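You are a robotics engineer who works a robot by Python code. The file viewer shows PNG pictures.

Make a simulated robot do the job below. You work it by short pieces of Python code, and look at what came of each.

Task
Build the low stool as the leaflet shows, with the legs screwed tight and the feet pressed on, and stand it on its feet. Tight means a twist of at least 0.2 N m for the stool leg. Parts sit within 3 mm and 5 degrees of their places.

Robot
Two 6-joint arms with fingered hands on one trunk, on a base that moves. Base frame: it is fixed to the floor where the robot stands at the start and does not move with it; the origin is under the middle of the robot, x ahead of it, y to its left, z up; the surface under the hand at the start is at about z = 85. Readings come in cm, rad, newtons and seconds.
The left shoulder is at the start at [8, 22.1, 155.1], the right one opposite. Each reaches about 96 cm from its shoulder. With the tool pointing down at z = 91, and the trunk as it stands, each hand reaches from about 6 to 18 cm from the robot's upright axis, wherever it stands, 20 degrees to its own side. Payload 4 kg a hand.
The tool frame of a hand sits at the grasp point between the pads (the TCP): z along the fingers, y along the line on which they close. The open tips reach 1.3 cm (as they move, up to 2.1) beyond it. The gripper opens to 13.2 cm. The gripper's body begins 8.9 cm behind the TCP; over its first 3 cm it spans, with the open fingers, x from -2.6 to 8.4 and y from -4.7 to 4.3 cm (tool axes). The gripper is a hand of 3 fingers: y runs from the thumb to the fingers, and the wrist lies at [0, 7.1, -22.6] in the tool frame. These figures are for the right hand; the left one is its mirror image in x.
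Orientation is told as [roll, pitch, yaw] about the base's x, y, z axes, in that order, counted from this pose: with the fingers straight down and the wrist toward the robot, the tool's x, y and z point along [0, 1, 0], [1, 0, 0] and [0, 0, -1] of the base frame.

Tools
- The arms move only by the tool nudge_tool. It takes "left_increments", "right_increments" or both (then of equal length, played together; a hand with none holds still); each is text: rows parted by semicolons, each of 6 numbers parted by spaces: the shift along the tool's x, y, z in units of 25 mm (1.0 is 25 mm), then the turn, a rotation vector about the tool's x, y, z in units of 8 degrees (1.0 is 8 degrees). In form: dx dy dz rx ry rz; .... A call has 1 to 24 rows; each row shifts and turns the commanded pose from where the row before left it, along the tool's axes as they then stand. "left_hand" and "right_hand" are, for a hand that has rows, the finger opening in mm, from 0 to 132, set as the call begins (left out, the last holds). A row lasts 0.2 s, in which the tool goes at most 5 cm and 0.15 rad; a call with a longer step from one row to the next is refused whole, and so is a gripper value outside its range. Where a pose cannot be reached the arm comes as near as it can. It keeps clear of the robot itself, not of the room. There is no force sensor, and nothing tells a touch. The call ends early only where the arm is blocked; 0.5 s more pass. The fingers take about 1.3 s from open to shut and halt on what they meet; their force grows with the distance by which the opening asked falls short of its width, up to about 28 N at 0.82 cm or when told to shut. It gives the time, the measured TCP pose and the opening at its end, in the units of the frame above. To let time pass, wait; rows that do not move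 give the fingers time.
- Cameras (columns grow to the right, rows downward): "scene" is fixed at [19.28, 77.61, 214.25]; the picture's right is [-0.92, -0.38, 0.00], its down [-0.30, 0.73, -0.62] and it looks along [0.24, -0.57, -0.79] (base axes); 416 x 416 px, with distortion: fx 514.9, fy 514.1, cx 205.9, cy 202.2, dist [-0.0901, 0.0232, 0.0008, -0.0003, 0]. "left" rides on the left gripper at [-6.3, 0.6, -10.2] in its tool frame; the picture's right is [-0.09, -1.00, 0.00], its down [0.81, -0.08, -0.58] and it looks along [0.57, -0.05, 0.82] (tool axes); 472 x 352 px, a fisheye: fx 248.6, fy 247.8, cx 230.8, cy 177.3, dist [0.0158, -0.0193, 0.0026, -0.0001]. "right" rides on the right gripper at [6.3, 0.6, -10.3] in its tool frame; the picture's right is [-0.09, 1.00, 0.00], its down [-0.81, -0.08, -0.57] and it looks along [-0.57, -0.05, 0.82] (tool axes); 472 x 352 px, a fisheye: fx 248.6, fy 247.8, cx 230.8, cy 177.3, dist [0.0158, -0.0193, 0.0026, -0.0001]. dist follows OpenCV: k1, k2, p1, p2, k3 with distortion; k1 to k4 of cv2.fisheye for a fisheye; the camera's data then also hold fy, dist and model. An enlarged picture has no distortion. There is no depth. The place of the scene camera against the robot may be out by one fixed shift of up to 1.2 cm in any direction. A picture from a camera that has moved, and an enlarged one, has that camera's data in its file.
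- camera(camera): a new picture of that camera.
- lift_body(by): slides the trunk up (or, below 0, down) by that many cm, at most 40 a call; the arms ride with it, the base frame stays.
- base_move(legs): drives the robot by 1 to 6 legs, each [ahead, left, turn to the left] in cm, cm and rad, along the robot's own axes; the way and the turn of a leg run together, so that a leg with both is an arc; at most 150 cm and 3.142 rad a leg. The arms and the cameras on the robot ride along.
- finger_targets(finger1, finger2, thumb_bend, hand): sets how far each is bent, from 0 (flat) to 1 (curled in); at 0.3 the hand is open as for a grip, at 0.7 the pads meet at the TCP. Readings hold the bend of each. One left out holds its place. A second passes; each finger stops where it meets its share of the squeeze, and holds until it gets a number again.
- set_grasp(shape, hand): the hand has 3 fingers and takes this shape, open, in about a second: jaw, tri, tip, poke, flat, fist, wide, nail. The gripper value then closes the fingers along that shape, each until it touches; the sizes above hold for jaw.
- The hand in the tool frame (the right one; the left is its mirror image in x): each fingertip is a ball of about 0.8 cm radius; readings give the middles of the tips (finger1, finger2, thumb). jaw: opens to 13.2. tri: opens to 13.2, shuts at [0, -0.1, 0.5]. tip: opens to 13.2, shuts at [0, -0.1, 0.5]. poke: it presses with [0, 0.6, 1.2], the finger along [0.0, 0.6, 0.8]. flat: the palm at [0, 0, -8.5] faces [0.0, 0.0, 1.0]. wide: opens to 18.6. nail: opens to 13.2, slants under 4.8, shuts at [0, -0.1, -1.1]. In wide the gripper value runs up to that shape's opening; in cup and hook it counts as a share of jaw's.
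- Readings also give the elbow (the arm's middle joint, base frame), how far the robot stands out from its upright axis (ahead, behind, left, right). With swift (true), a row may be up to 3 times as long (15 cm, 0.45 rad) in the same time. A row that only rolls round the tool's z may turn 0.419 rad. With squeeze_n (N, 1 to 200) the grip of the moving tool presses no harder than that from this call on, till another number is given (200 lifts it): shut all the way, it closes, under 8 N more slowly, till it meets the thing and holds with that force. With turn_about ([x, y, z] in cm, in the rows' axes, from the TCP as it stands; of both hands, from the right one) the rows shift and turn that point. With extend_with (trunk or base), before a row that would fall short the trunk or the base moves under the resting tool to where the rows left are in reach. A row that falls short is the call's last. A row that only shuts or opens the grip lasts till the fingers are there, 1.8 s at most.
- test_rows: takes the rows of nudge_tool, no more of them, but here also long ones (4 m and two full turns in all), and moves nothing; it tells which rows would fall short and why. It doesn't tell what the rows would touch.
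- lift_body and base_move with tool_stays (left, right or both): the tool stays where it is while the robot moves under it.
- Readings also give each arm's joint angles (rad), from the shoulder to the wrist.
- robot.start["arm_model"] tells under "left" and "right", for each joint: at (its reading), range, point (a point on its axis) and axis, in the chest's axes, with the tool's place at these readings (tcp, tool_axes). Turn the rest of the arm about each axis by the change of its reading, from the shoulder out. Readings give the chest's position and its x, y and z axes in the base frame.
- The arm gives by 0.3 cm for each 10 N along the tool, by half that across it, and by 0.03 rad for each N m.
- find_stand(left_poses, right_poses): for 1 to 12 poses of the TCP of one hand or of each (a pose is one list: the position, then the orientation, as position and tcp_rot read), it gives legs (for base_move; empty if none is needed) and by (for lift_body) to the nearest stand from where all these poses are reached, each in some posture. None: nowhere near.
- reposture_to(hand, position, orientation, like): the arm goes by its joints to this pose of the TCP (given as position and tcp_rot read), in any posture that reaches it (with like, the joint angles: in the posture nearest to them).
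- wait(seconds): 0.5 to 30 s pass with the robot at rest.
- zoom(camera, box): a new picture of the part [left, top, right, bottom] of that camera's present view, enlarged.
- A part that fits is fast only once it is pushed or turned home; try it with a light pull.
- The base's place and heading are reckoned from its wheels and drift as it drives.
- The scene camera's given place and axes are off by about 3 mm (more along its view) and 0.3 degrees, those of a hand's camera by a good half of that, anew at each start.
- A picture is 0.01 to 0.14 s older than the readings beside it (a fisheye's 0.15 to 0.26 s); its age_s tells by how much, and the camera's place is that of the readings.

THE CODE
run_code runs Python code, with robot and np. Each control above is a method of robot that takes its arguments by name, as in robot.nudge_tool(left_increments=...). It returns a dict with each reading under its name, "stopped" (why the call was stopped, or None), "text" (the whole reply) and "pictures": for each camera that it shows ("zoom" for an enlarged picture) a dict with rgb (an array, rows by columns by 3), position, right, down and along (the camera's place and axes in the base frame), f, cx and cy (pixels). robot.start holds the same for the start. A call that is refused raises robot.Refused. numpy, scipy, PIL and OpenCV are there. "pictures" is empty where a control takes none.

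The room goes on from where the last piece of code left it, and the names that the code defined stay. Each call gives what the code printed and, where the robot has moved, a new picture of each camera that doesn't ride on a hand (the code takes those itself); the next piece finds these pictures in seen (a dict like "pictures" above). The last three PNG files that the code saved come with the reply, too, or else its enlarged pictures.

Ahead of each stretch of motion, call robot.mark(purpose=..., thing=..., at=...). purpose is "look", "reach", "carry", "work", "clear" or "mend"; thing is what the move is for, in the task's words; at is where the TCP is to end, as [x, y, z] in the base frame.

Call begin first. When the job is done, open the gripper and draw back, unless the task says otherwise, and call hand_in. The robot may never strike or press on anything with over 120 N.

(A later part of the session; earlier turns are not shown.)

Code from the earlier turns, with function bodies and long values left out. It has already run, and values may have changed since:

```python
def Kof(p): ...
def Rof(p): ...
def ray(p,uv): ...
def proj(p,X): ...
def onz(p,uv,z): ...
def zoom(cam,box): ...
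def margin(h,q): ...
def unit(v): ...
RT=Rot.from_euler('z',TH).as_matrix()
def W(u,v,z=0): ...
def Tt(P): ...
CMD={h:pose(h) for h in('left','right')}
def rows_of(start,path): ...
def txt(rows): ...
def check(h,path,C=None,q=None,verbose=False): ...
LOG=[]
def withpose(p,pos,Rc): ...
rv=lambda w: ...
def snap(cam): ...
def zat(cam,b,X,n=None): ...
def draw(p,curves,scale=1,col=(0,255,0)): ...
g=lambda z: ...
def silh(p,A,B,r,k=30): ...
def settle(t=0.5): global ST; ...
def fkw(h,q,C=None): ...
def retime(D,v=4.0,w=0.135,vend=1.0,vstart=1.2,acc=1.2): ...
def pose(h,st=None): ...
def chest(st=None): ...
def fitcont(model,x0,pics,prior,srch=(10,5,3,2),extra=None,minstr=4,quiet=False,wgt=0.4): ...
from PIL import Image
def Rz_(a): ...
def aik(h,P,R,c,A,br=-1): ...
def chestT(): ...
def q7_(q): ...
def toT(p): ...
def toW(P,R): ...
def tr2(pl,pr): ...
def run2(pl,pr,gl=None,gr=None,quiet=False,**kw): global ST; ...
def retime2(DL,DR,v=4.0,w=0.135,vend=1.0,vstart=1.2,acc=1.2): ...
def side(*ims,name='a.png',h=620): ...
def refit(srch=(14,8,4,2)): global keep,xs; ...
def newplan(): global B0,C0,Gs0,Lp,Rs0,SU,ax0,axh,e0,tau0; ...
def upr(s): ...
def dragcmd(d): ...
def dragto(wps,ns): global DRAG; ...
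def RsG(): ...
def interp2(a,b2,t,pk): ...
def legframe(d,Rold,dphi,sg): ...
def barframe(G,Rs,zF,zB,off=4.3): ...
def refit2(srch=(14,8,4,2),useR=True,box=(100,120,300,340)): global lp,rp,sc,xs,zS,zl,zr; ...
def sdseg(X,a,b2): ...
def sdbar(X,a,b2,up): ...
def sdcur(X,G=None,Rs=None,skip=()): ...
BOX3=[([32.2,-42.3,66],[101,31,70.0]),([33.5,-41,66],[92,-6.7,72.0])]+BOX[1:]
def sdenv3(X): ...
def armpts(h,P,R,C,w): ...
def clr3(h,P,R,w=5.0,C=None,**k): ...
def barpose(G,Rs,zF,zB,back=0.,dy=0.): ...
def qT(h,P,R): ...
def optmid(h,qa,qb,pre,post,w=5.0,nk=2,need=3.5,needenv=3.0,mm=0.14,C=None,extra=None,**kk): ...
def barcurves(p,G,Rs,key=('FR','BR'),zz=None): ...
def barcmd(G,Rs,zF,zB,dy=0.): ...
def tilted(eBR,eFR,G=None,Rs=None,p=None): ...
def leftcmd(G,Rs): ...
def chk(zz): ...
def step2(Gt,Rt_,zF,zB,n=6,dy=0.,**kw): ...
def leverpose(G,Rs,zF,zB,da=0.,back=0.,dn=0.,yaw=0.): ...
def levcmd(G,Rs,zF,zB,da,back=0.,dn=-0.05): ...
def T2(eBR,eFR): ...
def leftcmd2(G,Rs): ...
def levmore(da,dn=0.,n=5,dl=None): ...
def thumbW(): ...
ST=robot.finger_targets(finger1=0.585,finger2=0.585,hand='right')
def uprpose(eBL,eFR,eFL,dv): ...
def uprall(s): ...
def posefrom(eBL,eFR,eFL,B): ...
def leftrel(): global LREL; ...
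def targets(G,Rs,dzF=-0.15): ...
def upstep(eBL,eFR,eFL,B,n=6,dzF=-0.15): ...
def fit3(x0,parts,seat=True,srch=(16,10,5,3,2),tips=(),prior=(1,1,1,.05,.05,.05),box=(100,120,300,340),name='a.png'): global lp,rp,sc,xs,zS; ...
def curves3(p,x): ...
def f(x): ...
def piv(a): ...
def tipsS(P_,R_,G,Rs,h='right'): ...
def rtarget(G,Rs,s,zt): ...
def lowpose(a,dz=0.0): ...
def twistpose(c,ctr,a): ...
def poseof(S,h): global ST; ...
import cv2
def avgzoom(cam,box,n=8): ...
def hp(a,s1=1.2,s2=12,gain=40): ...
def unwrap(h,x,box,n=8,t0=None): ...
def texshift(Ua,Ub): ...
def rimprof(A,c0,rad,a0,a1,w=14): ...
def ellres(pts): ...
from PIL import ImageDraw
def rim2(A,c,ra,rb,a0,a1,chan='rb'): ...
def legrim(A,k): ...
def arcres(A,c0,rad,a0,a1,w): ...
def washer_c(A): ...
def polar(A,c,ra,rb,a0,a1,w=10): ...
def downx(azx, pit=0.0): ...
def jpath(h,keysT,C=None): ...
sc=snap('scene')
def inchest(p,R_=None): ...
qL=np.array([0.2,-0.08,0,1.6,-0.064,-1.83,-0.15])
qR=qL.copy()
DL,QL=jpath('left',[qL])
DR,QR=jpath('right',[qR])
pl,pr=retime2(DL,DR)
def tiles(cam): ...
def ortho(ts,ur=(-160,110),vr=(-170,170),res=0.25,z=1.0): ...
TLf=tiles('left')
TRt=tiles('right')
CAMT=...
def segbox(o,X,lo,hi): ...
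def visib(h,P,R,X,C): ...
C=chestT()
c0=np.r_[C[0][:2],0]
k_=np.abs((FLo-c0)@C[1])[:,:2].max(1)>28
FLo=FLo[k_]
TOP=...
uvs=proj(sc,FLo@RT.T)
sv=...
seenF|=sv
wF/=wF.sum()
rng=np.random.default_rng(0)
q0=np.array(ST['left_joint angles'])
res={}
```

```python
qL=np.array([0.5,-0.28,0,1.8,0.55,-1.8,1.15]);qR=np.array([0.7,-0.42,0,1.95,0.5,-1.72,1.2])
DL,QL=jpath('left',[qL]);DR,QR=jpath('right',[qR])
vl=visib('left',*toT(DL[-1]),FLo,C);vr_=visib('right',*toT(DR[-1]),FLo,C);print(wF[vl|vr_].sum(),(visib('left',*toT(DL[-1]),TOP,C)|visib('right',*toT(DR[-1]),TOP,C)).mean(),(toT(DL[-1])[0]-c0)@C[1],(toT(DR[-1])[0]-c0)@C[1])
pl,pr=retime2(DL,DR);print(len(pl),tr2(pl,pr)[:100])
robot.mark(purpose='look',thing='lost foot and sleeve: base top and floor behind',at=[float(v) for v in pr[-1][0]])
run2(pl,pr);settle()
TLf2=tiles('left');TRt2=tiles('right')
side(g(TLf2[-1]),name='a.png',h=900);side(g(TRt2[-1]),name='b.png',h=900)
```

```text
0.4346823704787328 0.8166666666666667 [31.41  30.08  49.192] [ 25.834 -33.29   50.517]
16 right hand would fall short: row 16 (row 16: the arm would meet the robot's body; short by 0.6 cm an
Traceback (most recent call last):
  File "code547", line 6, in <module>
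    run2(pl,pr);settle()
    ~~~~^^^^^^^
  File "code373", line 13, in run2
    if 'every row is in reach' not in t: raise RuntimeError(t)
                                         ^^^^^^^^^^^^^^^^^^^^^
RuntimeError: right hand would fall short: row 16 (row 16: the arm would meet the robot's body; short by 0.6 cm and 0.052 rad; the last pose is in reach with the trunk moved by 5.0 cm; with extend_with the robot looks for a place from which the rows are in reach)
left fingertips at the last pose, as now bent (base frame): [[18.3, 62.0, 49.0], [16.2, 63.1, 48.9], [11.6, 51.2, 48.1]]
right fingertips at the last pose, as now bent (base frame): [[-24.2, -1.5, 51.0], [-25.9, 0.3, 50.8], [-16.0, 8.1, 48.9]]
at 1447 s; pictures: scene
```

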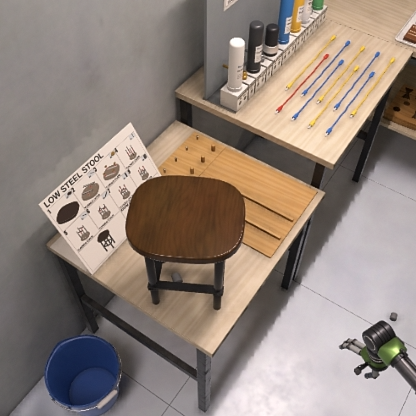

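```python
qR=np.array([0.62,-0.3,0,1.8,0.45,-1.78,1.25])
DR,QR=jpath('right',[qR]);pl,pr=retime2(DL,DR);print(len(pl),tr2(pl,pr)[:100])
robot.mark(purpose='look',thing='lost foot and sleeve: base top and floor behind',at=[float(v) for v in pr[-1][0]])
run2(pl,pr);settle()
TLf2=tiles('left');TRt2=tiles('right')
side(g(TLf2[-1]),name='a.png',h=900);side(g(TRt2[-1]),name='b.png',h=900)
```

```text
16 every row is in reach
left fingertips at the last pose, as now bent (base frame): [[18.3, 62.0, 49.1
left t=1450.3 tab [-1.176 59.492 48.94 ] yaw_t 77.2 err [-0.042 -0.22  -0.206] [-0.003 -0.003  0.002] w 11.01 chest z 114.84 stopped: None
right t=1450.3 tab [-21.004  -1.168  48.15 ] yaw_t -117.2 err [ 0.024  0.097 -0.238] [ 0.002 -0.004 -0.002] w 11.0 chest z 114.84 stopped: None
at 1451 s; pictures: scene, a.png, b.png
```

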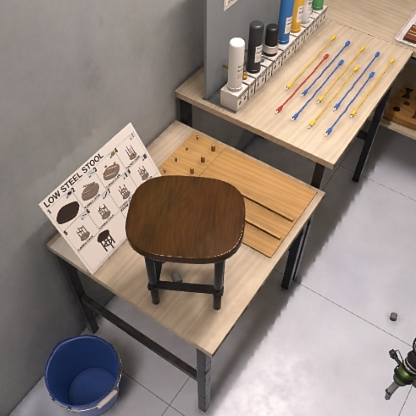

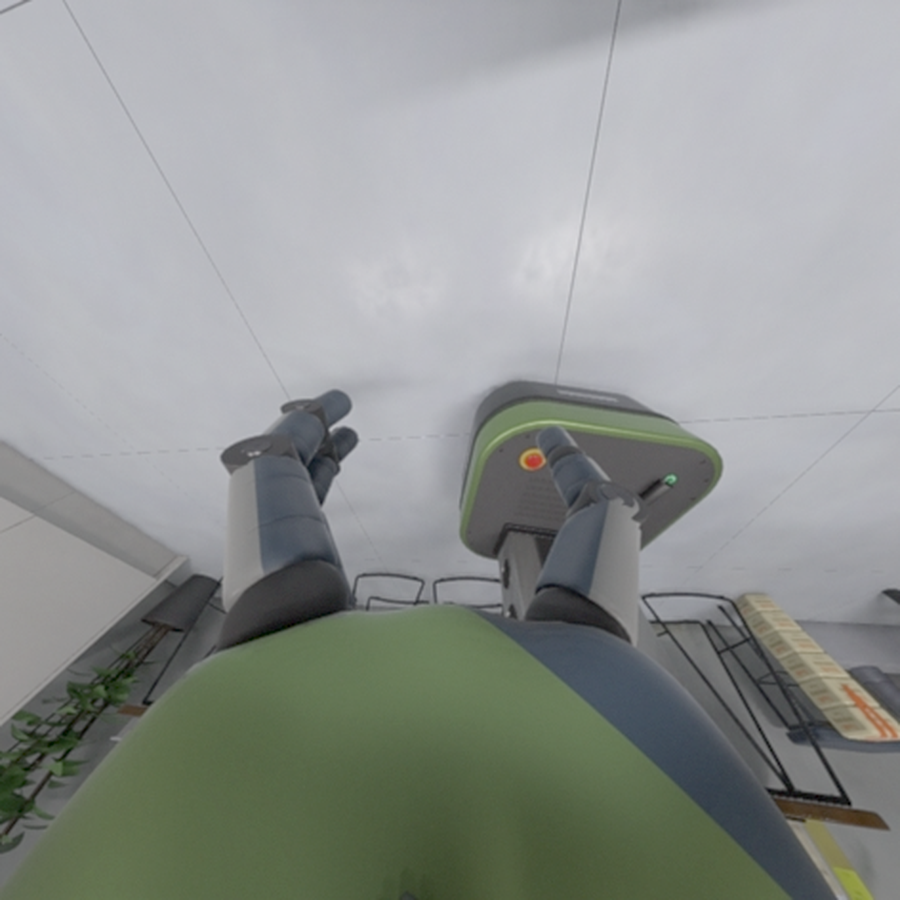

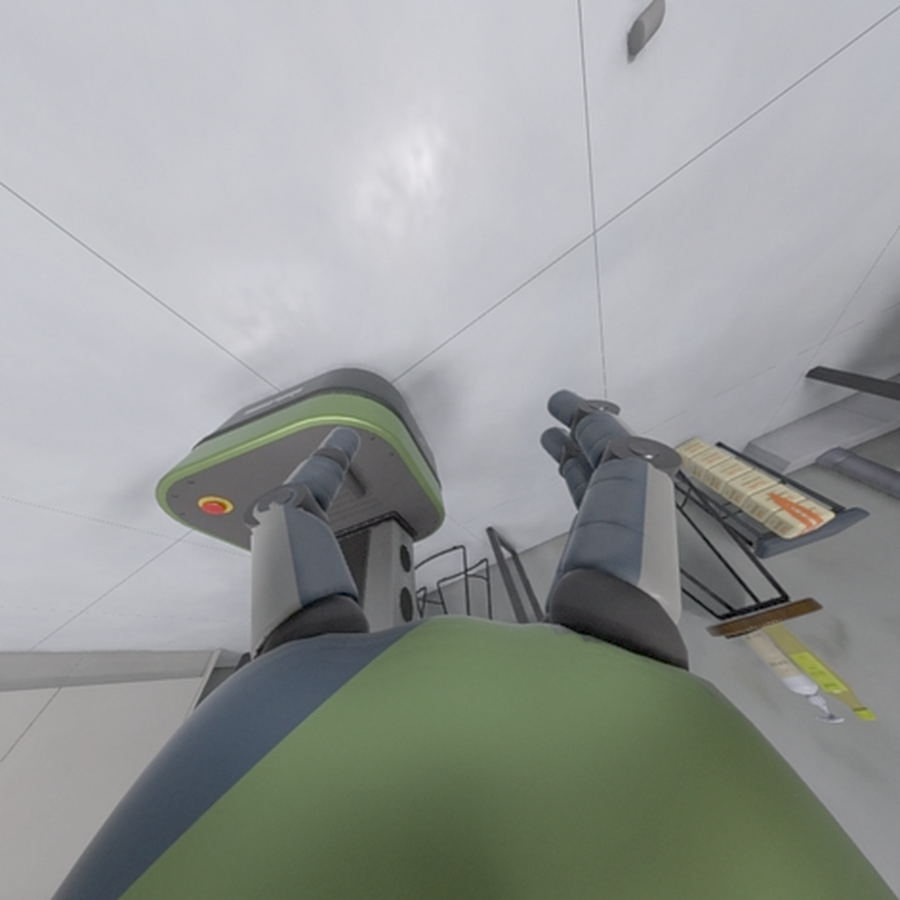

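```python
lp=snap('left');rp=snap('right')
Xl=onz(TLf2[-1],(655/900*472,492/900*472),26);print(Tt(Xl))
side(g(zat('left',lp,Xl,70)),g(zat('right',rp,Xl,90)),name='a.png',h=800)
ortho(TLf2,ur=(-200,60),vr=(-30,260)).save('b.png');ortho(TRt2,ur=(-200,60),vr=(-220,70)).save('c.png')
```

```text
[-31.274  23.131  26.   ]
at 1451 s; pictures: a.png, b.png, c.png
```

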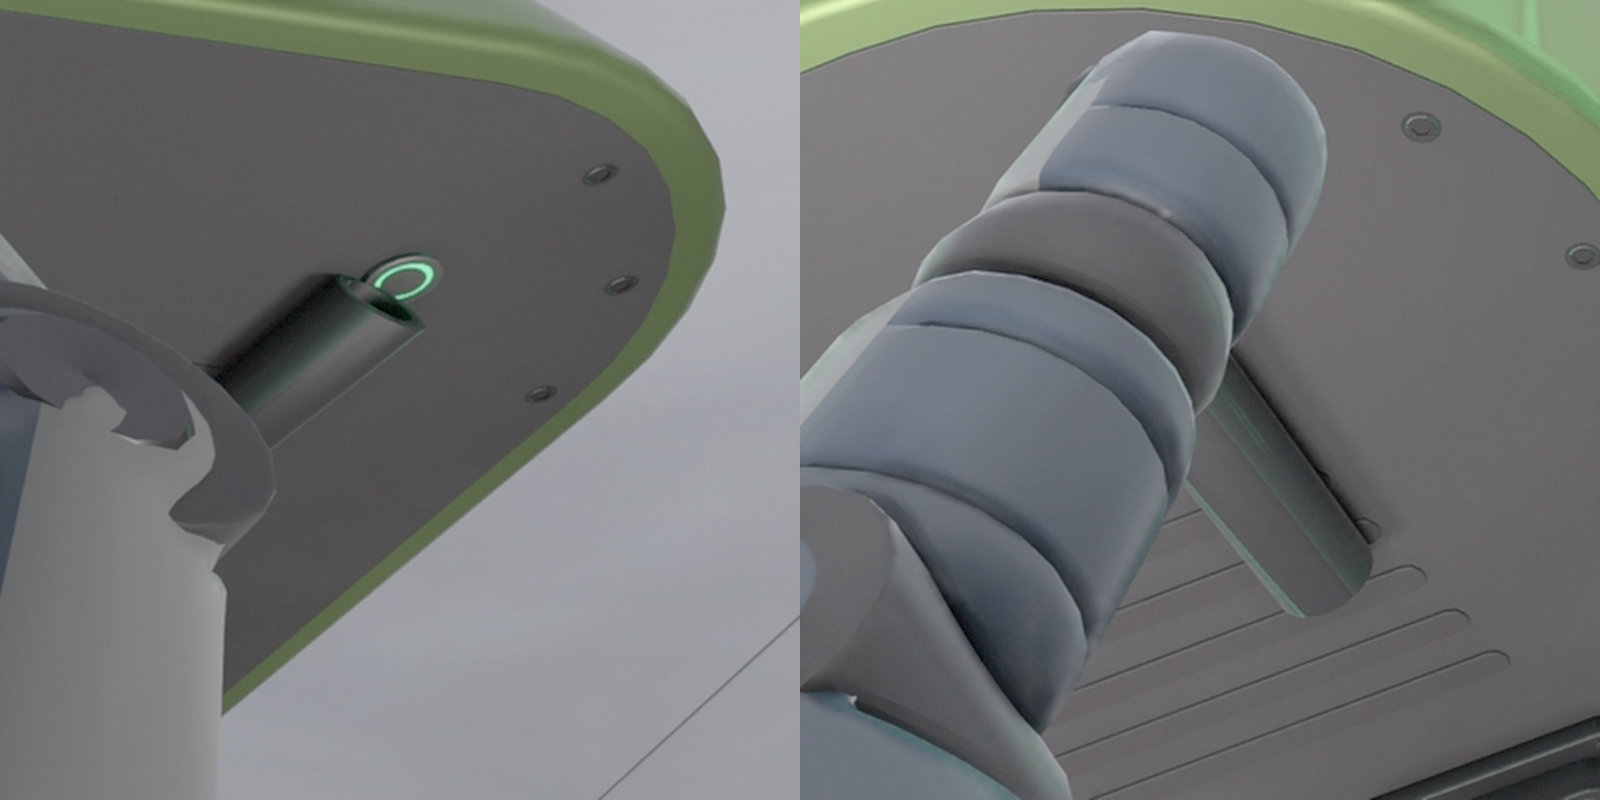

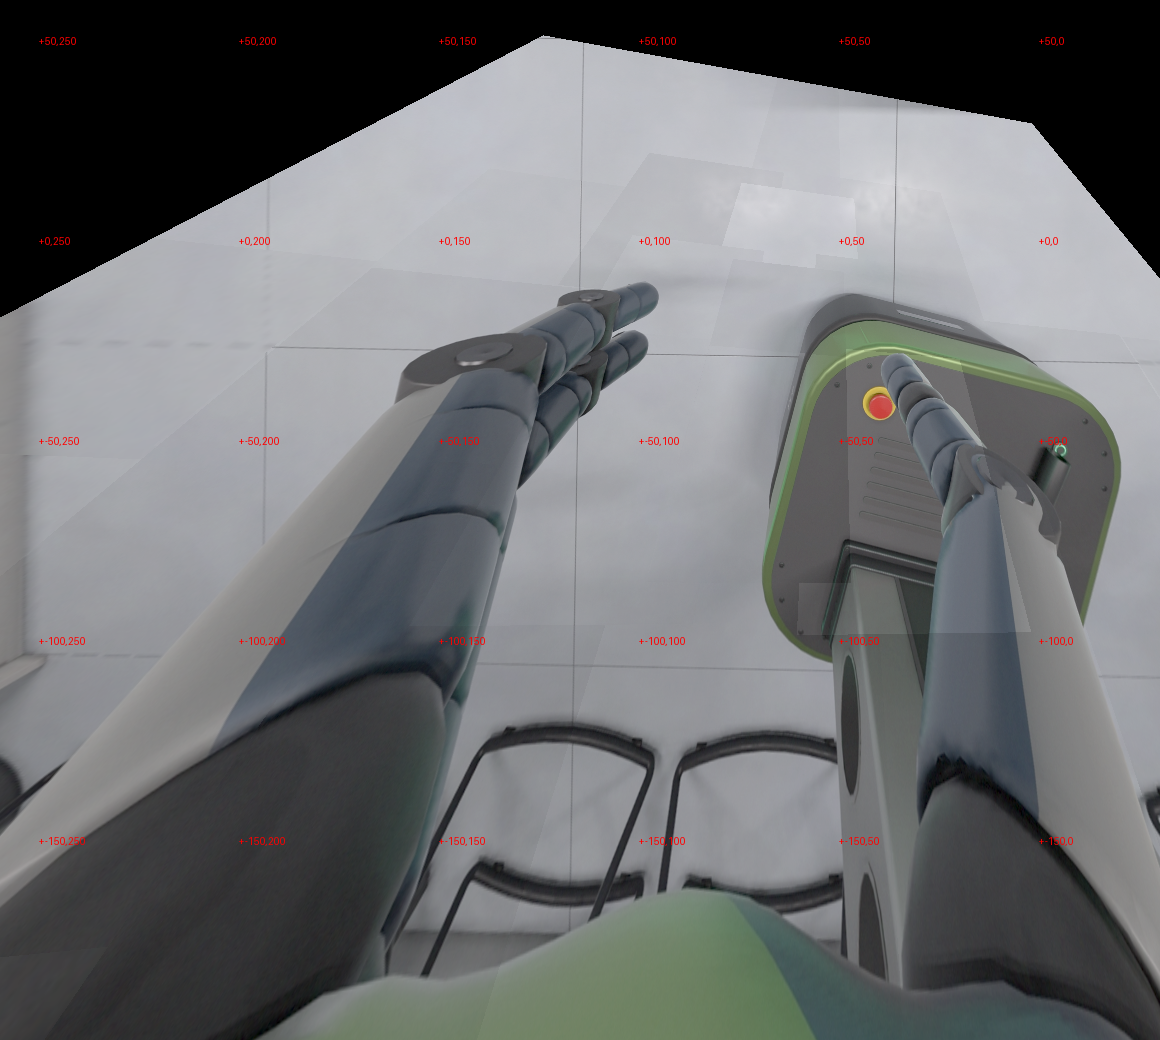

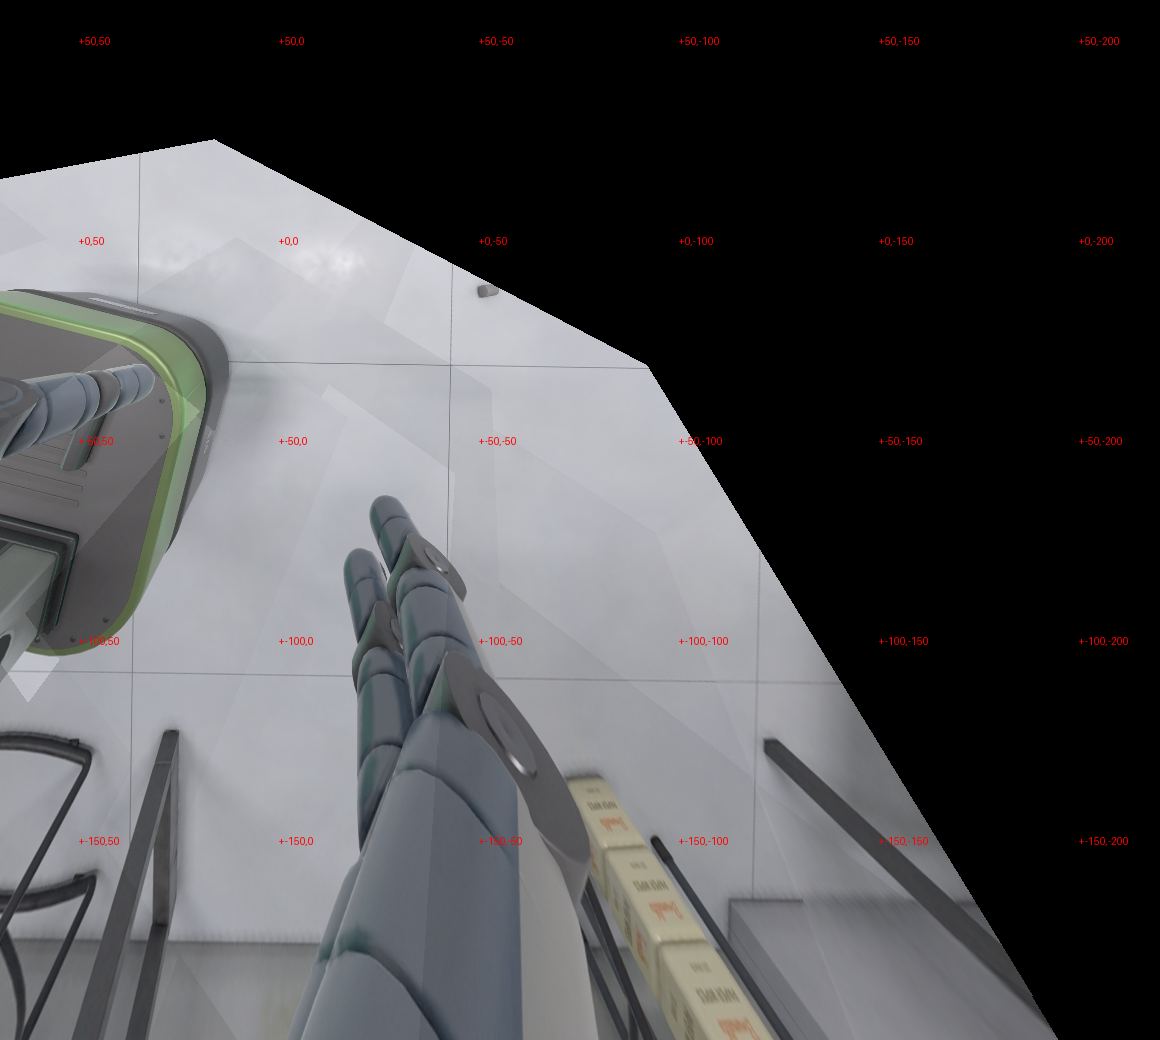

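```python
zl=zat('left',lp,Xl,70);zr=zat('right',rp,Xl,90);k=472/800
def tri(rays):
    A=np.zeros((3,3));b_=np.zeros(3)
    for o,d in rays: d=unit(np.ravel(d));M=np.eye(3)-np.outer(d,d);A+=M;b_+=M@o
    X=np.linalg.solve(A,b_);return X,[np.linalg.norm(np.cross(X-o,unit(np.ravel(d)))).round(2) for o,d in rays]
def tochest(X): c,A=chest();return (np.array(X)-np.r_[c[:2],0])@Rz_(np.array(np.arctan2(A[1,0],A[0,0])))
def fromchest(X): c,A=chest();return np.r_[c[:2],0]+np.array(X,float)@Rz_(np.array(np.arctan2(A[1,0],A[0,0]))).T
for a,b_ in(((600,174),(1420-800,127)),((621,284),(1583-800,256))):
    X,e=tri([(zl['position'],ray(zl,np.array(a)*k)),(zr['position'],ray(zr,np.array(b_)*k))]);print(tochest(X),e)
ZB=X[2]
A_=onz(zl,np.array((379,302))*k,ZB+1.25);B_=onz(zr,np.array((1328-800,583))*k,ZB+1.25);print(tochest(A_),tochest(B_),np.linalg.norm(A_-B_),'button',tochest(onz(zl,np.array((404,280))*k,ZB)))
```

```text
[ 17.042 -19.526  24.048] [np.float64(1.71), np.float64(1.71)]
[ 13.698 -21.649  25.722] [np.float64(2.01), np.float64(2.01)]
[ 14.919 -11.909  26.972] [  5.335 -10.981  26.972] 9.629200537131474 button [ 15.034 -13.61   25.722]
at 1451 s; pictures: 4475_zoom.png, 4476_zoom.png
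```

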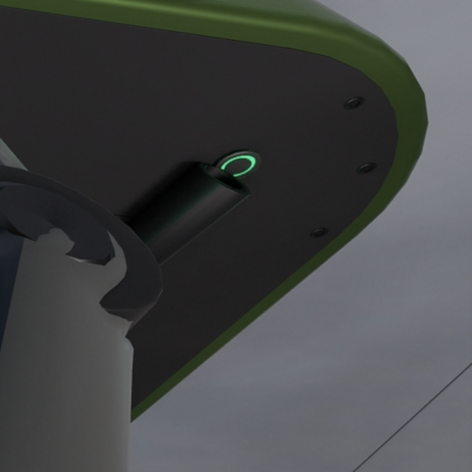

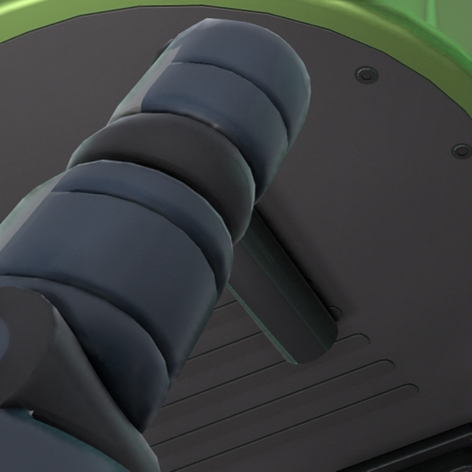

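```python
for a,b_ in(((621,284),(1420-800,127)),((540,394),(1583-800,256))):
    X,e=tri([(zl['position'],ray(zl,np.array(a)*k)),(zr['position'],ray(zr,np.array(b_)*k))]);print(tochest(X),e)
ZB=X[2]
A_=onz(zl,np.array((379,302))*k,ZB+1.25);B_=onz(zr,np.array((1328-800,583))*k,ZB+1.25);print(tochest(A_),tochest(B_),np.linalg.norm(A_-B_),'button',tochest(onz(zl,np.array((404,280))*k,ZB)))
def circ(Cc,a,r,n=40):
    e1=unit(np.cross(a,[0.01,0.02,1.] if abs(a[2])<0.9 else [1.,0,0]));e2=np.cross(a,e1);t=np.linspace(0,2*np.pi,n);return Cc+r*(np.cos(t)[:,None]*e1+np.sin(t)[:,None]*e2)
def slv(x): a=np.array([np.cos(x[3]),np.sin(x[3]),0]);return x[:3]+4.8*a,x[:3]-4.8*a,a
d_=A_-B_;x0=np.r_[(A_+B_)/2,np.arctan2(d_[1],d_[0])]
def model(x,k):
    A,B,a=slv(x)
    return silh(zl,A,A-3.5*a,1.25,20)+[circ(A,a,1.25)] if k==0 else silh(zr,B+3.2*a,B,1.25,20)+[circ(B,a,1.25)[20:40]]
xsl=fitcont(model,x0,[zl,zr],np.array([1,1,.5,.1]),srch=(12,6,3,2),minstr=1.5);A_,B_,a_=slv(xsl);print(tochest(A_),tochest(B_))
side(draw(dict(zl,rgb=g(zl)),model(xsl,0),1.5),draw(dict(zr,rgb=g(zr)),model(xsl,1),1.5),name='a.png',h=700)
```

```text
[ 16.035 -19.925  25.676] [np.float64(0.02), np.float64(0.02)]
[ 11.145 -21.209  25.657] [np.float64(0.01), np.float64(0.01)]
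[ 14.873 -11.992  26.907] [  5.272 -10.931  26.907] 9.659109475036347 button [ 14.99  -13.694  25.657]
fit {0: (80, 0.26), 1: (60, 0.07)}
[ 14.778 -12.199  26.63 ] [  5.279 -10.81   26.63 ]
at 1451 s; pictures: a.png
```

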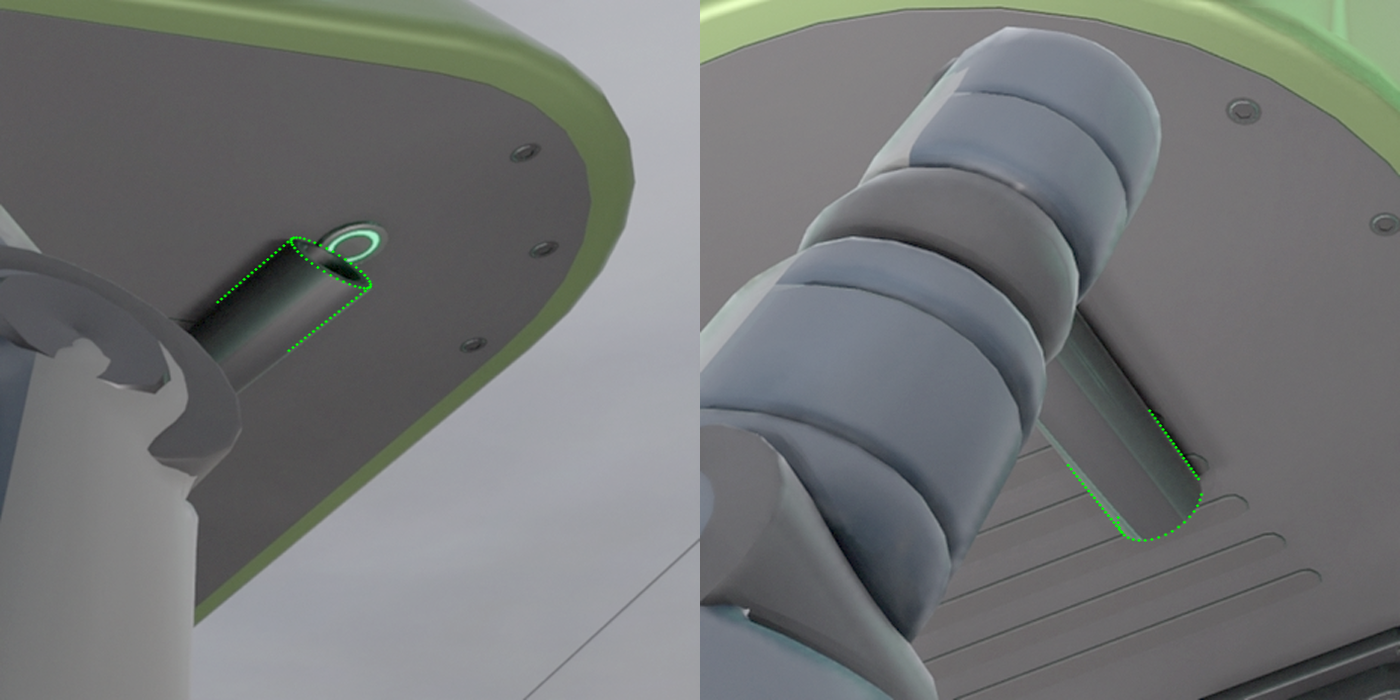

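```python
SLC=tochest((A_+B_)/2);SLA=tochest(A_)-tochest(B_);SLA/=np.linalg.norm(SLA);print(SLC,SLA)
C=chestT();cands=[]
for h in('right','left'):
  for sx in(1,-1):
    for lx in np.radians([-20,-10,0,10,20]):
      for ly in np.radians([-20,-10,0,10,20]):
        for cz in(100,105,110,114.85,120):
            x_=C[1]@SLA*sx;x_[2]=0;x_=unit(x_);R_=np.c_[x_,np.cross([0,0,-1.],x_),[0,0,-1.]]@rv([lx,0,0])@rv([0,ly,0])
            P_=Tt(fromchest(SLC));Cc=(np.r_[C[0][:2],cz],C[1])
            for br in(-1,1):
                q,El,Wc,Sh,ex=aik(h,P_,R_,*Cc,br=br);m=margin(h,q7_(q))-ex
                if m>0.05: cands.append((abs(lx)+abs(ly),h,sx,round(np.degrees(lx)),round(np.degrees(ly)),cz,br,round(m,2),q.round(2),tochest(W(*El)).round(0),tochest(W(*Wc)).round(0),R_))
cands.sort(key=lambda t:t[0]);print(len(cands))
for c in cands[:60]: print(c[1:-1])
```

```text
'right', 1, 0, 0, 114.85, 1, np.float64(0.7), array([-1.16, -0.45,  1.05, -1.18,  0.19, -2.17]), array([  2., -34.,  79.]), array([  9., -19.,  49.]))
('right', 1, 0, 0, 120, -1, np.float64(0.21), array([-1.16, -0.22,  0.57,  2.65, -0.37,  0.26]), array([  6., -26.,  83.]), array([  9., -19.,  49.]))
('right', 1, 0, 0, 120, 1, np.float64(0.12), array([-1.16, -0.22,  0.57, -0.49,  0.37, -2.89]), array([  6., -26.,  83.]), array([  9., -19.,  49.]))
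('right', -1, 0, 0, 100, -1, np.float64(0.09), array([-1.37, -0.45,  1.67, -0.04, -1.91, -0.06]), array([  5., -35.,  65.]), array([11., -5., 49.]))
('right', -1, 0, 0, 105, -1, np.float64(0.24), array([-1.37, -0.38,  1.46, -0.04, -1.77, -0.05]), array([  5., -32.,  69.]), array([11., -5., 49.]))
('right', -1, 0, 0, 110, -1, np.float64(0.39), array([-1.37, -0.29,  1.21, -0.04, -1.61, -0.05]), array([  6., -29.,  73.]), array([11., -5., 49.]))
('right', -1, 0, 0, 114.85, -1, np.float64(0.5), array([-1.37, -0.16,  0.88, -0.04, -1.42, -0.04]), array([  7., -24.,  77.]), array([11., -5., 49.]))
('left', 1, 0, 0, 100, -1, np.float64(0.07), array([-1.53,  0.15,  1.1 , -0.13, -1.94, -0.18]), array([ 8., 13., 64.]), array([  9., -19.,  49.]))
('left', 1, 0, 0, 105, -1, np.float64(0.27), array([-1.53,  0.25,  0.79, -0.12, -1.73, -0.16]), array([ 8.,  9., 70.]), array([  9., -19.,  49.]))
('left', -1, 0, 0, 100, -1, np.float64(0.33), array([-1.44, -0.23,  1.51,  0.3 , -0.62,  2.68]), array([ 7., 27., 63.]), array([11., -5., 49.]))
('left', -1, 0, 0, 105, -1, np.float64(0.43), array([-1.44, -0.16,  1.29,  0.39, -0.48,  2.57]), array([ 7., 24., 67.]), array([11., -5., 49.]))
('left', -1, 0, 0, 105, 1, np.float64(0.11), array([-1.44, -0.16,  1.29, -2.75,  0.48, -0.57]), array([ 7., 24., 67.]), array([11., -5., 49.]))
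('left', -1, 0, 0, 110, -1, np.float64(0.43), array([-1.44, -0.06,  1.  ,  0.6 , -0.32,  2.35]), array([ 8., 21., 72.]), array([11., -5., 49.]))
('left', -1, 0, 0, 110, 1, np.float64(0.32), array([-1.44, -0.06,  1.  , -2.54,  0.32, -0.79]), array([ 8., 21., 72.]), array([11., -5., 49.]))
('left', -1, 0, 0, 114.85, -1, np.float64(0.43), array([-1.44,  0.12,  0.56,  1.54, -0.18,  1.39]), array([ 9., 14., 78.]), array([11., -5., 49.]))
('left', -1, 0, 0, 114.85, 1, np.float64(0.43), array([-1.44,  0.12,  0.56, -1.6 ,  0.18, -1.75]), array([ 9., 14., 78.]), array([11., -5., 49.]))
('right', 1, -10, 0, 100, -1, np.float64(0.07), array([-1.3 , -0.7 ,  1.8 ,  0.12, -0.59,  2.93]), array([  2., -42.,  69.]), array([ 10., -15.,  50.]))
('right', 1, -10, 0, 105, -1, np.float64(0.1), array([-1.3 , -0.62,  1.6 ,  0.14, -0.46,  2.9 ]), array([  2., -40.,  72.]), array([ 10., -15.,  50.]))
('right', 1, -10, 0, 110, -1, np.float64(0.16), array([-1.3 , -0.52,  1.37,  0.2 , -0.33,  2.84]), array([  3., -37.,  76.]), array([ 10., -15.,  50.]))
('right', 1, -10, 0, 114.85, -1, np.float64(0.34), array([-1.3 , -0.4 ,  1.09,  0.37, -0.18,  2.67]), array([  4., -33.,  79.]), array([ 10., -15.,  50.]))
('right', 1, -10, 0, 114.85, 1, np.float64(0.09), array([-1.3 , -0.4 ,  1.09, -2.77,  0.18, -0.48]), array([  4., -33.,  79.]), array([ 10., -15.,  50.]))
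('right', 1, -10, 0, 120, -1, np.float64(0.46), array([-1.3 , -0.2 ,  0.65,  2.4 , -0.1 ,  0.63]), array([  6., -26.,  83.]), array([ 10., -15.,  50.]))
('right', 1, -10, 0, 120, 1, np.float64(0.49), array([-1.3 , -0.2 ,  0.65, -0.74,  0.1 , -2.51]), array([  6., -26.,  83.]), array([ 10., -15.,  50.]))
('right', 1, 0, -10, 100, -1, np.float64(0.44), array([-0.49, -0.72,  1.76,  0.86, -0.91,  1.77]), array([-12., -32.,  69.]), array([ 13., -19.,  49.]))
('right', 1, 0, -10, 100, 1, np.float64(0.44), array([-0.49, -0.72,  1.76, -2.28,  0.91, -1.37]), array([-12., -32.,  69.]), array([ 13., -19.,  49.]))
('right', 1, 0, -10, 105, -1, np.float64(0.52), array([-0.49, -0.63,  1.55,  0.94, -0.83,  1.64]), array([ -9., -31.,  72.]), array([ 13., -19.,  49.]))
('right', 1, 0, -10, 105, 1, np.float64(0.52), array([-0.49, -0.63,  1.55, -2.2 ,  0.83, -1.5 ]), array([ -9., -31.,  72.]), array([ 13., -19.,  49.]))
('right', 1, 0, -10, 110, -1, np.float64(0.63), array([-0.49, -0.53,  1.31,  1.05, -0.76,  1.48]), array([ -6., -29.,  76.]), array([ 13., -19.,  49.]))
('right', 1, 0, -10, 110, 1, np.float64(0.63), array([-0.49, -0.53,  1.31, -2.09,  0.76, -1.66]), array([ -6., -29.,  76.]), array([ 13., -19.,  49.]))
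('right', 1, 0, -10, 114.85, -1, np.float64(0.76), array([-0.49, -0.4 ,  1.02,  1.22, -0.69,  1.26]), array([ -2., -27.,  79.]), array([ 13., -19.,  49.]))
('right', 1, 0, -10, 114.85, 1, np.float64(0.76), array([-0.49, -0.4 ,  1.02, -1.92,  0.69, -1.88]), array([ -2., -27.,  79.]), array([ 13., -19.,  49.]))
('right', 1, 0, -10, 120, -1, np.float64(0.45), array([-0.49, -0.15,  0.48,  1.59, -0.64,  0.79]), array([  6., -23.,  82.]), array([ 13., -19.,  49.]))
('right', 1, 0, -10, 120, 1, np.float64(0.45), array([-0.49, -0.15,  0.48, -1.55,  0.64, -2.35]), array([  6., -23.,  82.]), array([ 13., -19.,  49.]))
('right', 1, 10, 0, 100, -1, np.float64(0.35), array([ 0.32, -0.8 ,  1.73,  0.9 , -1.29,  0.96]), array([-15., -14.,  71.]), array([  8., -22.,  48.]))
('right', 1, 10, 0, 100, 1, np.float64(0.35), array([ 0.32, -0.8 ,  1.73, -2.24,  1.29, -2.18]), array([-15., -14.,  71.]), array([  8., -22.,  48.]))
('right', 1, 10, 0, 105, -1, np.float64(0.45), array([ 0.32, -0.7 ,  1.51,  0.94, -1.22,  0.87]), array([-13., -15.,  74.]), array([  8., -22.,  48.]))
('right', 1, 10, 0, 105, 1, np.float64(0.45), array([ 0.32, -0.7 ,  1.51, -2.21,  1.22, -2.27]), array([-13., -15.,  74.]), array([  8., -22.,  48.]))
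('right', 1, 10, 0, 110, -1, np.float64(0.57), array([ 0.31, -0.59,  1.26,  0.98, -1.14,  0.75]), array([ -9., -17.,  77.]), array([  8., -22.,  48.]))
('right', 1, 10, 0, 110, 1, np.float64(0.57), array([ 0.31, -0.59,  1.26, -2.16,  1.14, -2.39]), array([ -9., -17.,  77.]), array([  8., -22.,  48.]))
('right', 1, 10, 0, 114.85, -1, np.float64(0.71), array([ 0.31, -0.44,  0.95,  1.06, -1.05,  0.59]), array([ -4., -18.,  79.]), array([  8., -22.,  48.]))
('right', 1, 10, 0, 114.85, 1, np.float64(0.45), array([ 0.31, -0.44,  0.95, -2.08,  1.05, -2.55]), array([ -4., -18.,  79.]), array([  8., -22.,  48.]))
('right', -1, -10, 0, 100, -1, np.float64(0.29), array([-1.35, -0.56,  1.75, -0.04, -1.72, -0.07]), array([  4., -38.,  66.]), array([10., -8., 50.]))
('right', -1, -10, 0, 105, -1, np.float64(0.43), array([-1.35, -0.49,  1.55, -0.04, -1.58, -0.06]), array([  4., -36.,  70.]), array([10., -8., 50.]))
('right', -1, -10, 0, 110, -1, np.float64(0.52), array([-1.35, -0.4 ,  1.31, -0.04, -1.44, -0.06]), array([  5., -33.,  74.]), array([10., -8., 50.]))
('right', -1, -10, 0, 114.85, -1, np.float64(0.52), array([-1.35, -0.28,  1.02, -0.04, -1.27, -0.05]), array([  6., -28.,  78.]), array([10., -8., 50.]))
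('right', -1, -10, 0, 120, -1, np.float64(0.47), array([-1.35, -0.05,  0.51, -0.04, -0.98, -0.04]), array([  8., -20.,  82.]), array([10., -8., 50.]))
('right', -1, 0, -10, 100, -1, np.float64(0.08), array([-1.59, -0.45,  1.65, -0.03, -1.92,  0.23]), array([  8., -35.,  65.]), array([ 7., -4., 49.]))
('right', -1, 0, -10, 105, -1, np.float64(0.23), array([-1.59, -0.37,  1.44, -0.03, -1.78,  0.23]), array([  8., -32.,  69.]), array([ 7., -4., 49.]))
('right', -1, 0, -10, 110, -1, np.float64(0.28), array([-1.59, -0.28,  1.18, -0.03, -1.62,  0.23]), array([  8., -29.,  73.]), array([ 7., -4., 49.]))
('right', -1, 0, -10, 114.85, -1, np.float64(0.28), array([-1.59, -0.14,  0.85, -0.03, -1.43,  0.24]), array([  8., -23.,  77.]), array([ 7., -4., 49.]))
('right', -1, 0, 10, 100, -1, np.float64(0.08), array([-1.16, -0.43,  1.64, -0.05, -1.93, -0.33]), array([  3., -33.,  64.]), array([15., -5., 49.]))
('right', -1, 0, 10, 105, -1, np.float64(0.22), array([-1.16, -0.36,  1.43, -0.05, -1.78, -0.33]), array([  4., -31.,  69.]), array([15., -5., 49.]))
('right', -1, 0, 10, 110, -1, np.float64(0.38), array([-1.16, -0.27,  1.18, -0.04, -1.62, -0.32]), array([  5., -28.,  73.]), array([15., -5., 49.]))
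at 1451 s; pictures: none, as the robot has not moved
```

```python
def slvR(lx,ly):
    x_=unit((C[1]@SLA)*[1,1,0]);return np.c_[x_,np.cross([0,0,-1.],x_),[0,0,-1.]]@rv([np.radians(lx),0,0])@rv([0,np.radians(ly),0])
Rg=slvR(0,-7);Pg=Tt(fromchest(SLC))
qpre=qT('right',Pg+np.array([0,0,9.])+C[1]@[3,-2,0],Rg);print(qpre)
DR,QR=jpath('right',[qpre]);pr=retime(DR)
pth=pr[::2]+[pr[-1]]+[toW(Pg+np.array([0,0,dz]),Rg) for dz in(6,4,3,2.5,2,1.5,1,0.5,0.2)]
print(len(pth),robot.test_rows(right_increments=txt(rows_of(CMD['right'],pth)))['text'].split('clock')[0])
print(check('right',pth))
```

```text
[-0.145 -0.594  0.     1.517  0.863 -1.009  1.393]
15 right hand would fall short: row 3, 4, 5, 6, 7, 8, 9, 10, 11, 12, 13, 14, 15 (row 3: the arm would meet the robot's body; short by 4.7 cm and 0.035 rad; no clear posture reaches the last pose from here; it does with the base -14.1 cm ahead and 14.1 to the left and the trunk moved by -15.0; with extend_with the robot looks for a place from which the rows are in reach)
right fingertips at the last pose, as now bent (base frame): [[-27.1, 24.8, 26.0], [-29.1, 26.3, 26.2], [-20.5, 35.7, 26.2]]
(0.266, 0.51, array([-0.655, -0.423,  0.   ,  1.051,  1.33 , -0.56 ,  1.263]))
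at 1451 s; pictures: scene
```

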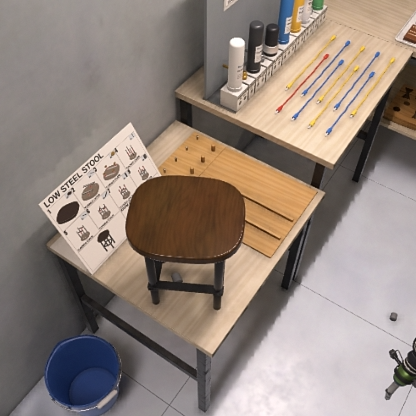

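```python
def probe(h,pT,via=()):
    t=robot.test_rows(**{h+'_increments':txt(rows_of(CMD[h],[toW(*p) for p in list(via)+[pT]]))})['text'];return t.split('\n')[0]
def slvR2(sx,lx,ly):
    x_=unit((C[1]@SLA)*[1,1,0])*sx;return np.c_[x_,np.cross([0,0,-1.],x_),[0,0,-1.]]@rv([np.radians(lx),0,0])@rv([0,np.radians(ly),0])
for sx,lx,ly in((1,0,-15),(1,-10,-10),(-1,0,10),(-1,-10,15)):
    for dz in(0.2,2,4,7):
        print(sx,lx,ly,dz,probe('right',(Pg+np.array([0,0,dz]),slvR2(sx,lx,ly)))[:260])
```

```text
1 0 -15 0.2 right hand would fall short: row 1 (row 1: the arm would meet the robot's body; short by 25.2 cm and 0.175 rad; no clear posture reaches the last pose from here; it does with the base -14.1 cm ahead and 14.1 to the left and the trunk moved by -15.0; with exten
1 0 -15 2 right hand would fall short: row 1 (row 1: the arm would meet the robot's body; short by 25.1 cm and 0.175 rad; another posture of the arm reaches the last pose; with extend_with the robot looks for a place from which the rows are in reach)
1 0 -15 4 right hand would fall short: row 1 (row 1: the arm would meet the robot's body; short by 24.6 cm and 0.175 rad; another posture of the arm reaches the last pose; with extend_with the robot looks for a place from which the rows are in reach)
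1 0 -15 7 right hand would fall short: row 1 (row 1: the arm would meet the robot's body; short by 24.1 cm and 0.192 rad; another posture of the arm reaches the last pose; with extend_with the robot looks for a place from which the rows are in reach)
1 -10 -10 0.2 right hand would fall short: row 1 (row 1: the arm would meet the robot's body; short by 27.5 cm and 0.07 rad; no clear posture reaches the last pose from here; it does with the base -14.1 cm ahead and 14.1 to the left and the trunk moved by -15.0; with extend
1 -10 -10 2 right hand would fall short: row 1 (row 1: the arm would meet the robot's body; short by 27.1 cm and 0.07 rad; no clear posture reaches the last pose from here; it does with the base -7.1 cm ahead and 7.1 to the left; it does with the tool turned by [0.209, -0
1 -10 -10 4 right hand would fall short: row 1 (row 1: the arm would meet the robot's body; short by 26.5 cm and 0.07 rad; another posture of the arm reaches the last pose; with extend_with the robot looks for a place from which the rows are in reach)
1 -10 -10 7 right hand would fall short: row 1 (row 1: the arm would meet the robot's body; short by 25.6 cm and 0.07 rad; another posture of the arm reaches the last pose; with extend_with the robot looks for a place from which the rows are in reach)
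-1 0 10 0.2 right hand would fall short: row 1 (row 1: the arm would meet the robot's body; short by 31.7 cm and 2.688 rad; no clear posture reaches the last pose from here; it does with the base -14.1 cm ahead and 14.1 to the left and the trunk moved by -15.0; with exten
-1 0 10 2 right hand would fall short: row 1 (row 1: the arm would meet the robot's body; short by 30.8 cm and 2.688 rad; another posture of the arm reaches the last pose; with extend_with the robot looks for a place from which the rows are in reach)
-1 0 10 4 right hand would fall short: row 1 (row 1: the arm would meet the robot's body; short by 29.9 cm and 2.705 rad; another posture of the arm reaches the last pose; with extend_with the robot looks for a place from which the rows are in reach)
-1 0 10 7 right hand would fall short: row 1 (row 1: the arm would meet the robot's body; short by 28.6 cm and 2.705 rad; another posture of the arm reaches the last pose; with extend_with the robot looks for a place from which the rows are in reach)
-1 -10 15 0.2 right hand would fall short: row 1 (row 1: the arm would meet the robot's body; short by 30.8 cm and 2.601 rad; no clear posture reaches the last pose from here; it does with the base 14.1 cm ahead and 14.1 to the left; with extend_with the robot looks for a p
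-1 -10 15 2 right hand would fall short: row 1 (row 1: the arm would meet the robot's body; short by 30.1 cm and 2.618 rad; the last pose is in reach with the trunk moved by -20.0 cm; with extend_with the robot looks for a place from which the rows are in reach)
-1 -10 15 4 right hand would fall short: row 1 (row 1: the arm would meet the robot's body; short by 29.2 cm and 2.618 rad; another posture of the arm reaches the last pose; with extend_with the robot looks for a place from which the rows are in reach)
-1 -10 15 7 right hand would fall short: row 1 (row 1: the arm would meet the robot's body; short by 28.0 cm and 2.635 rad; another posture of the arm reaches the last pose; with extend_with the robot looks for a place from which the rows are in reach)
at 1451 s; pictures: scene
```

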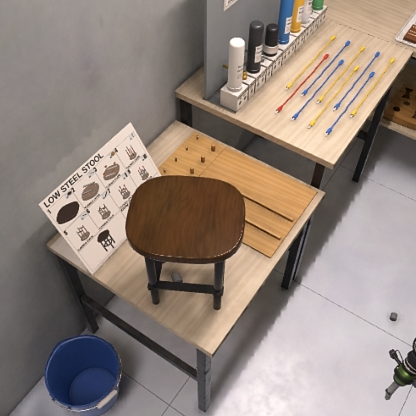

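```python
def dense_probe(h,D,n=20):
    idx=np.linspace(0,len(D)-1,n+1).astype(int)[1:];return [D[i] for i in idx]
Rg=slvR2(1,0,-7)
# path: first in front of the base with the elbow out, then back over the sleeve
k1=(Tt(fromchest([32,-14,42])),slvR2(1,-5,-5));k2=(Tt(fromchest([20,-9,36])),slvR2(1,-5,-5));k3=(Pg+np.array([0,0,6.]),Rg)
for k_ in(k1,k2,k3,(Pg,Rg)):
    q,El,Wc,Sh,ex=aik('right',*k_,*C);print(q.round(2),tochest(W(*El)).round(1),tochest(W(*Wc)).round(1))
DR,QR=jpath('right',[qT('right',*k1),qT('right',*k2),qT('right',*k3)])
print([tochest(W(*aik('right',*toT(DR[i]),*C)[1])).round(0).tolist() for i in range(0,300,30)])
pth=dense_probe('right',DR,12)+[toW(Pg+np.array([0,0,dz]),Rg) for dz in(4,3,2.5,2,1.75,1.5,1.25,1,0.75,0.5,0.2)]
print(robot.test_rows(right_increments=txt(rows_of(CMD['right'],pth)))['text'].split('clock')[0])
```

```text
[-0.1  -0.27  1.57  0.64 -1.28  1.67] [  1.4 -22.6  77.7] [ 33.2 -19.3  65. ]
[-0.51 -0.43  1.48  0.72 -0.85  1.82] [ -3.1 -27.9  79.2] [ 21.2 -14.3  59. ]
[-0.63 -0.57  1.38  1.07 -0.65  1.55] [ -6.3 -31.9  81.3] [ 11.7 -18.9  55. ]
[-0.62 -0.42  1.04  1.32 -0.57  1.24] [ -1.9 -28.8  79. ] [ 11.7 -18.9  49. ]
[[2.0, -18.0, 78.0], [2.0, -19.0, 78.0], [1.0, -20.0, 78.0], [1.0, -21.0, 78.0], [1.0, -22.0, 78.0], [1.0, -23.0, 78.0], [0.0, -24.0, 78.0], [-2.0, -26.0, 79.0], [-4.0, -28.0, 79.0], [-5.0, -30.0, 80.0]]
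right hand would fall short: row 23 (row 23: the arm would meet the robot's body; short by 0.3 cm and 0.0 rad; no clear posture reaches the last pose from here; it does with the base -14.1 cm ahead and 14.1 to the left and the trunk moved by -15.0; with extend_with the robot looks for a place from which the rows are in reach)
right fingertips at the last pose, as now bent (base frame): [[-27.1, 24.8, 26.0], [-29.0, 26.3, 26.2], [-20.5, 35.7, 26.3]]
at 1451 s; pictures: scene
```

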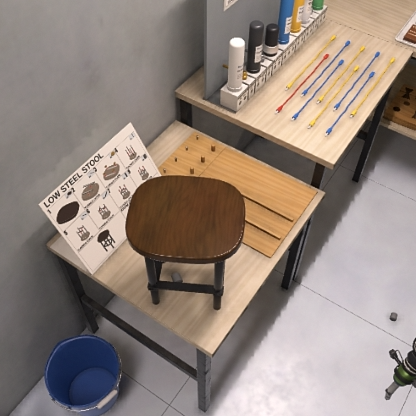

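```python
C=chestT();c0=np.r_[C[0][:2],0]
BOX3+= [([-175,95,0],[-120,145,80]),([-175,45,0],[-120,92,80]),([-175,-85,0],[-122,32,75])]
FLo=np.array([[u,v,1.5] for u in np.arange(-170,99,3) for v in np.arange(-185,250,3)]);FLo=FLo[np.abs((FLo-c0)@C[1])[:,:2].max(1)>26]
views=[]
for hh,c,S in LOG[-2:]:
    for h in('left','right'): views.append((h,*toT(pose(h,S))))
B3=BOX3;BOX3=B3[:-3]
seenF=np.zeros(len(FLo),bool)
for h,P_,R_ in views: seenF|=visib(h,P_,R_,FLo,C)
sc=snap('scene');uvs=proj(sc,FLo@RT.T);cs_=(FLo@RT.T-sc['position'])@Rof(sc);sv=(uvs>0).all(1)&(uvs<416).all(1)&(np.abs(cs_[:,:2]/cs_[:,2:]).max(1)<0.5)
for lo,hi in BOX3: sv&=~segbox(Tt(sc['position']),FLo,np.array(lo,float),np.array(hi,float))
sv&=~segbox(Tt(sc['position']),FLo,np.array([65,39,0.]),np.array([88,62,28.]))
seenF|=sv;BOX3=B3
im=Image.new('RGB',(1310,820),'white');d=ImageDraw.Draw(im)
for X,s1 in zip(FLo,seenF): d.rectangle([(250-X[1])*3-4,(100-X[0])*3-4,(250-X[1])*3+4,(100-X[0])*3+4],fill=(200,255,200) if s1 else (90,0,0))
for u in range(-150,101,50):
    for v in range(-150,251,50): d.text(((250-v)*3,(100-u)*3),'%d,%d'%(u,v),fill=(0,0,255))
im.save('a.png')
side(g(zoom('scene',(40,330,126,416))),g(zoom('scene',(40,190,126,290))),name='b.png',h=750)
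side(g(zoom('scene',(150,110,250,210))),g(zoom('scene',(130,240,230,320))),name='c.png',h=700)
```

```text
at 1451 s; pictures: a.png, b.png, c.png
```

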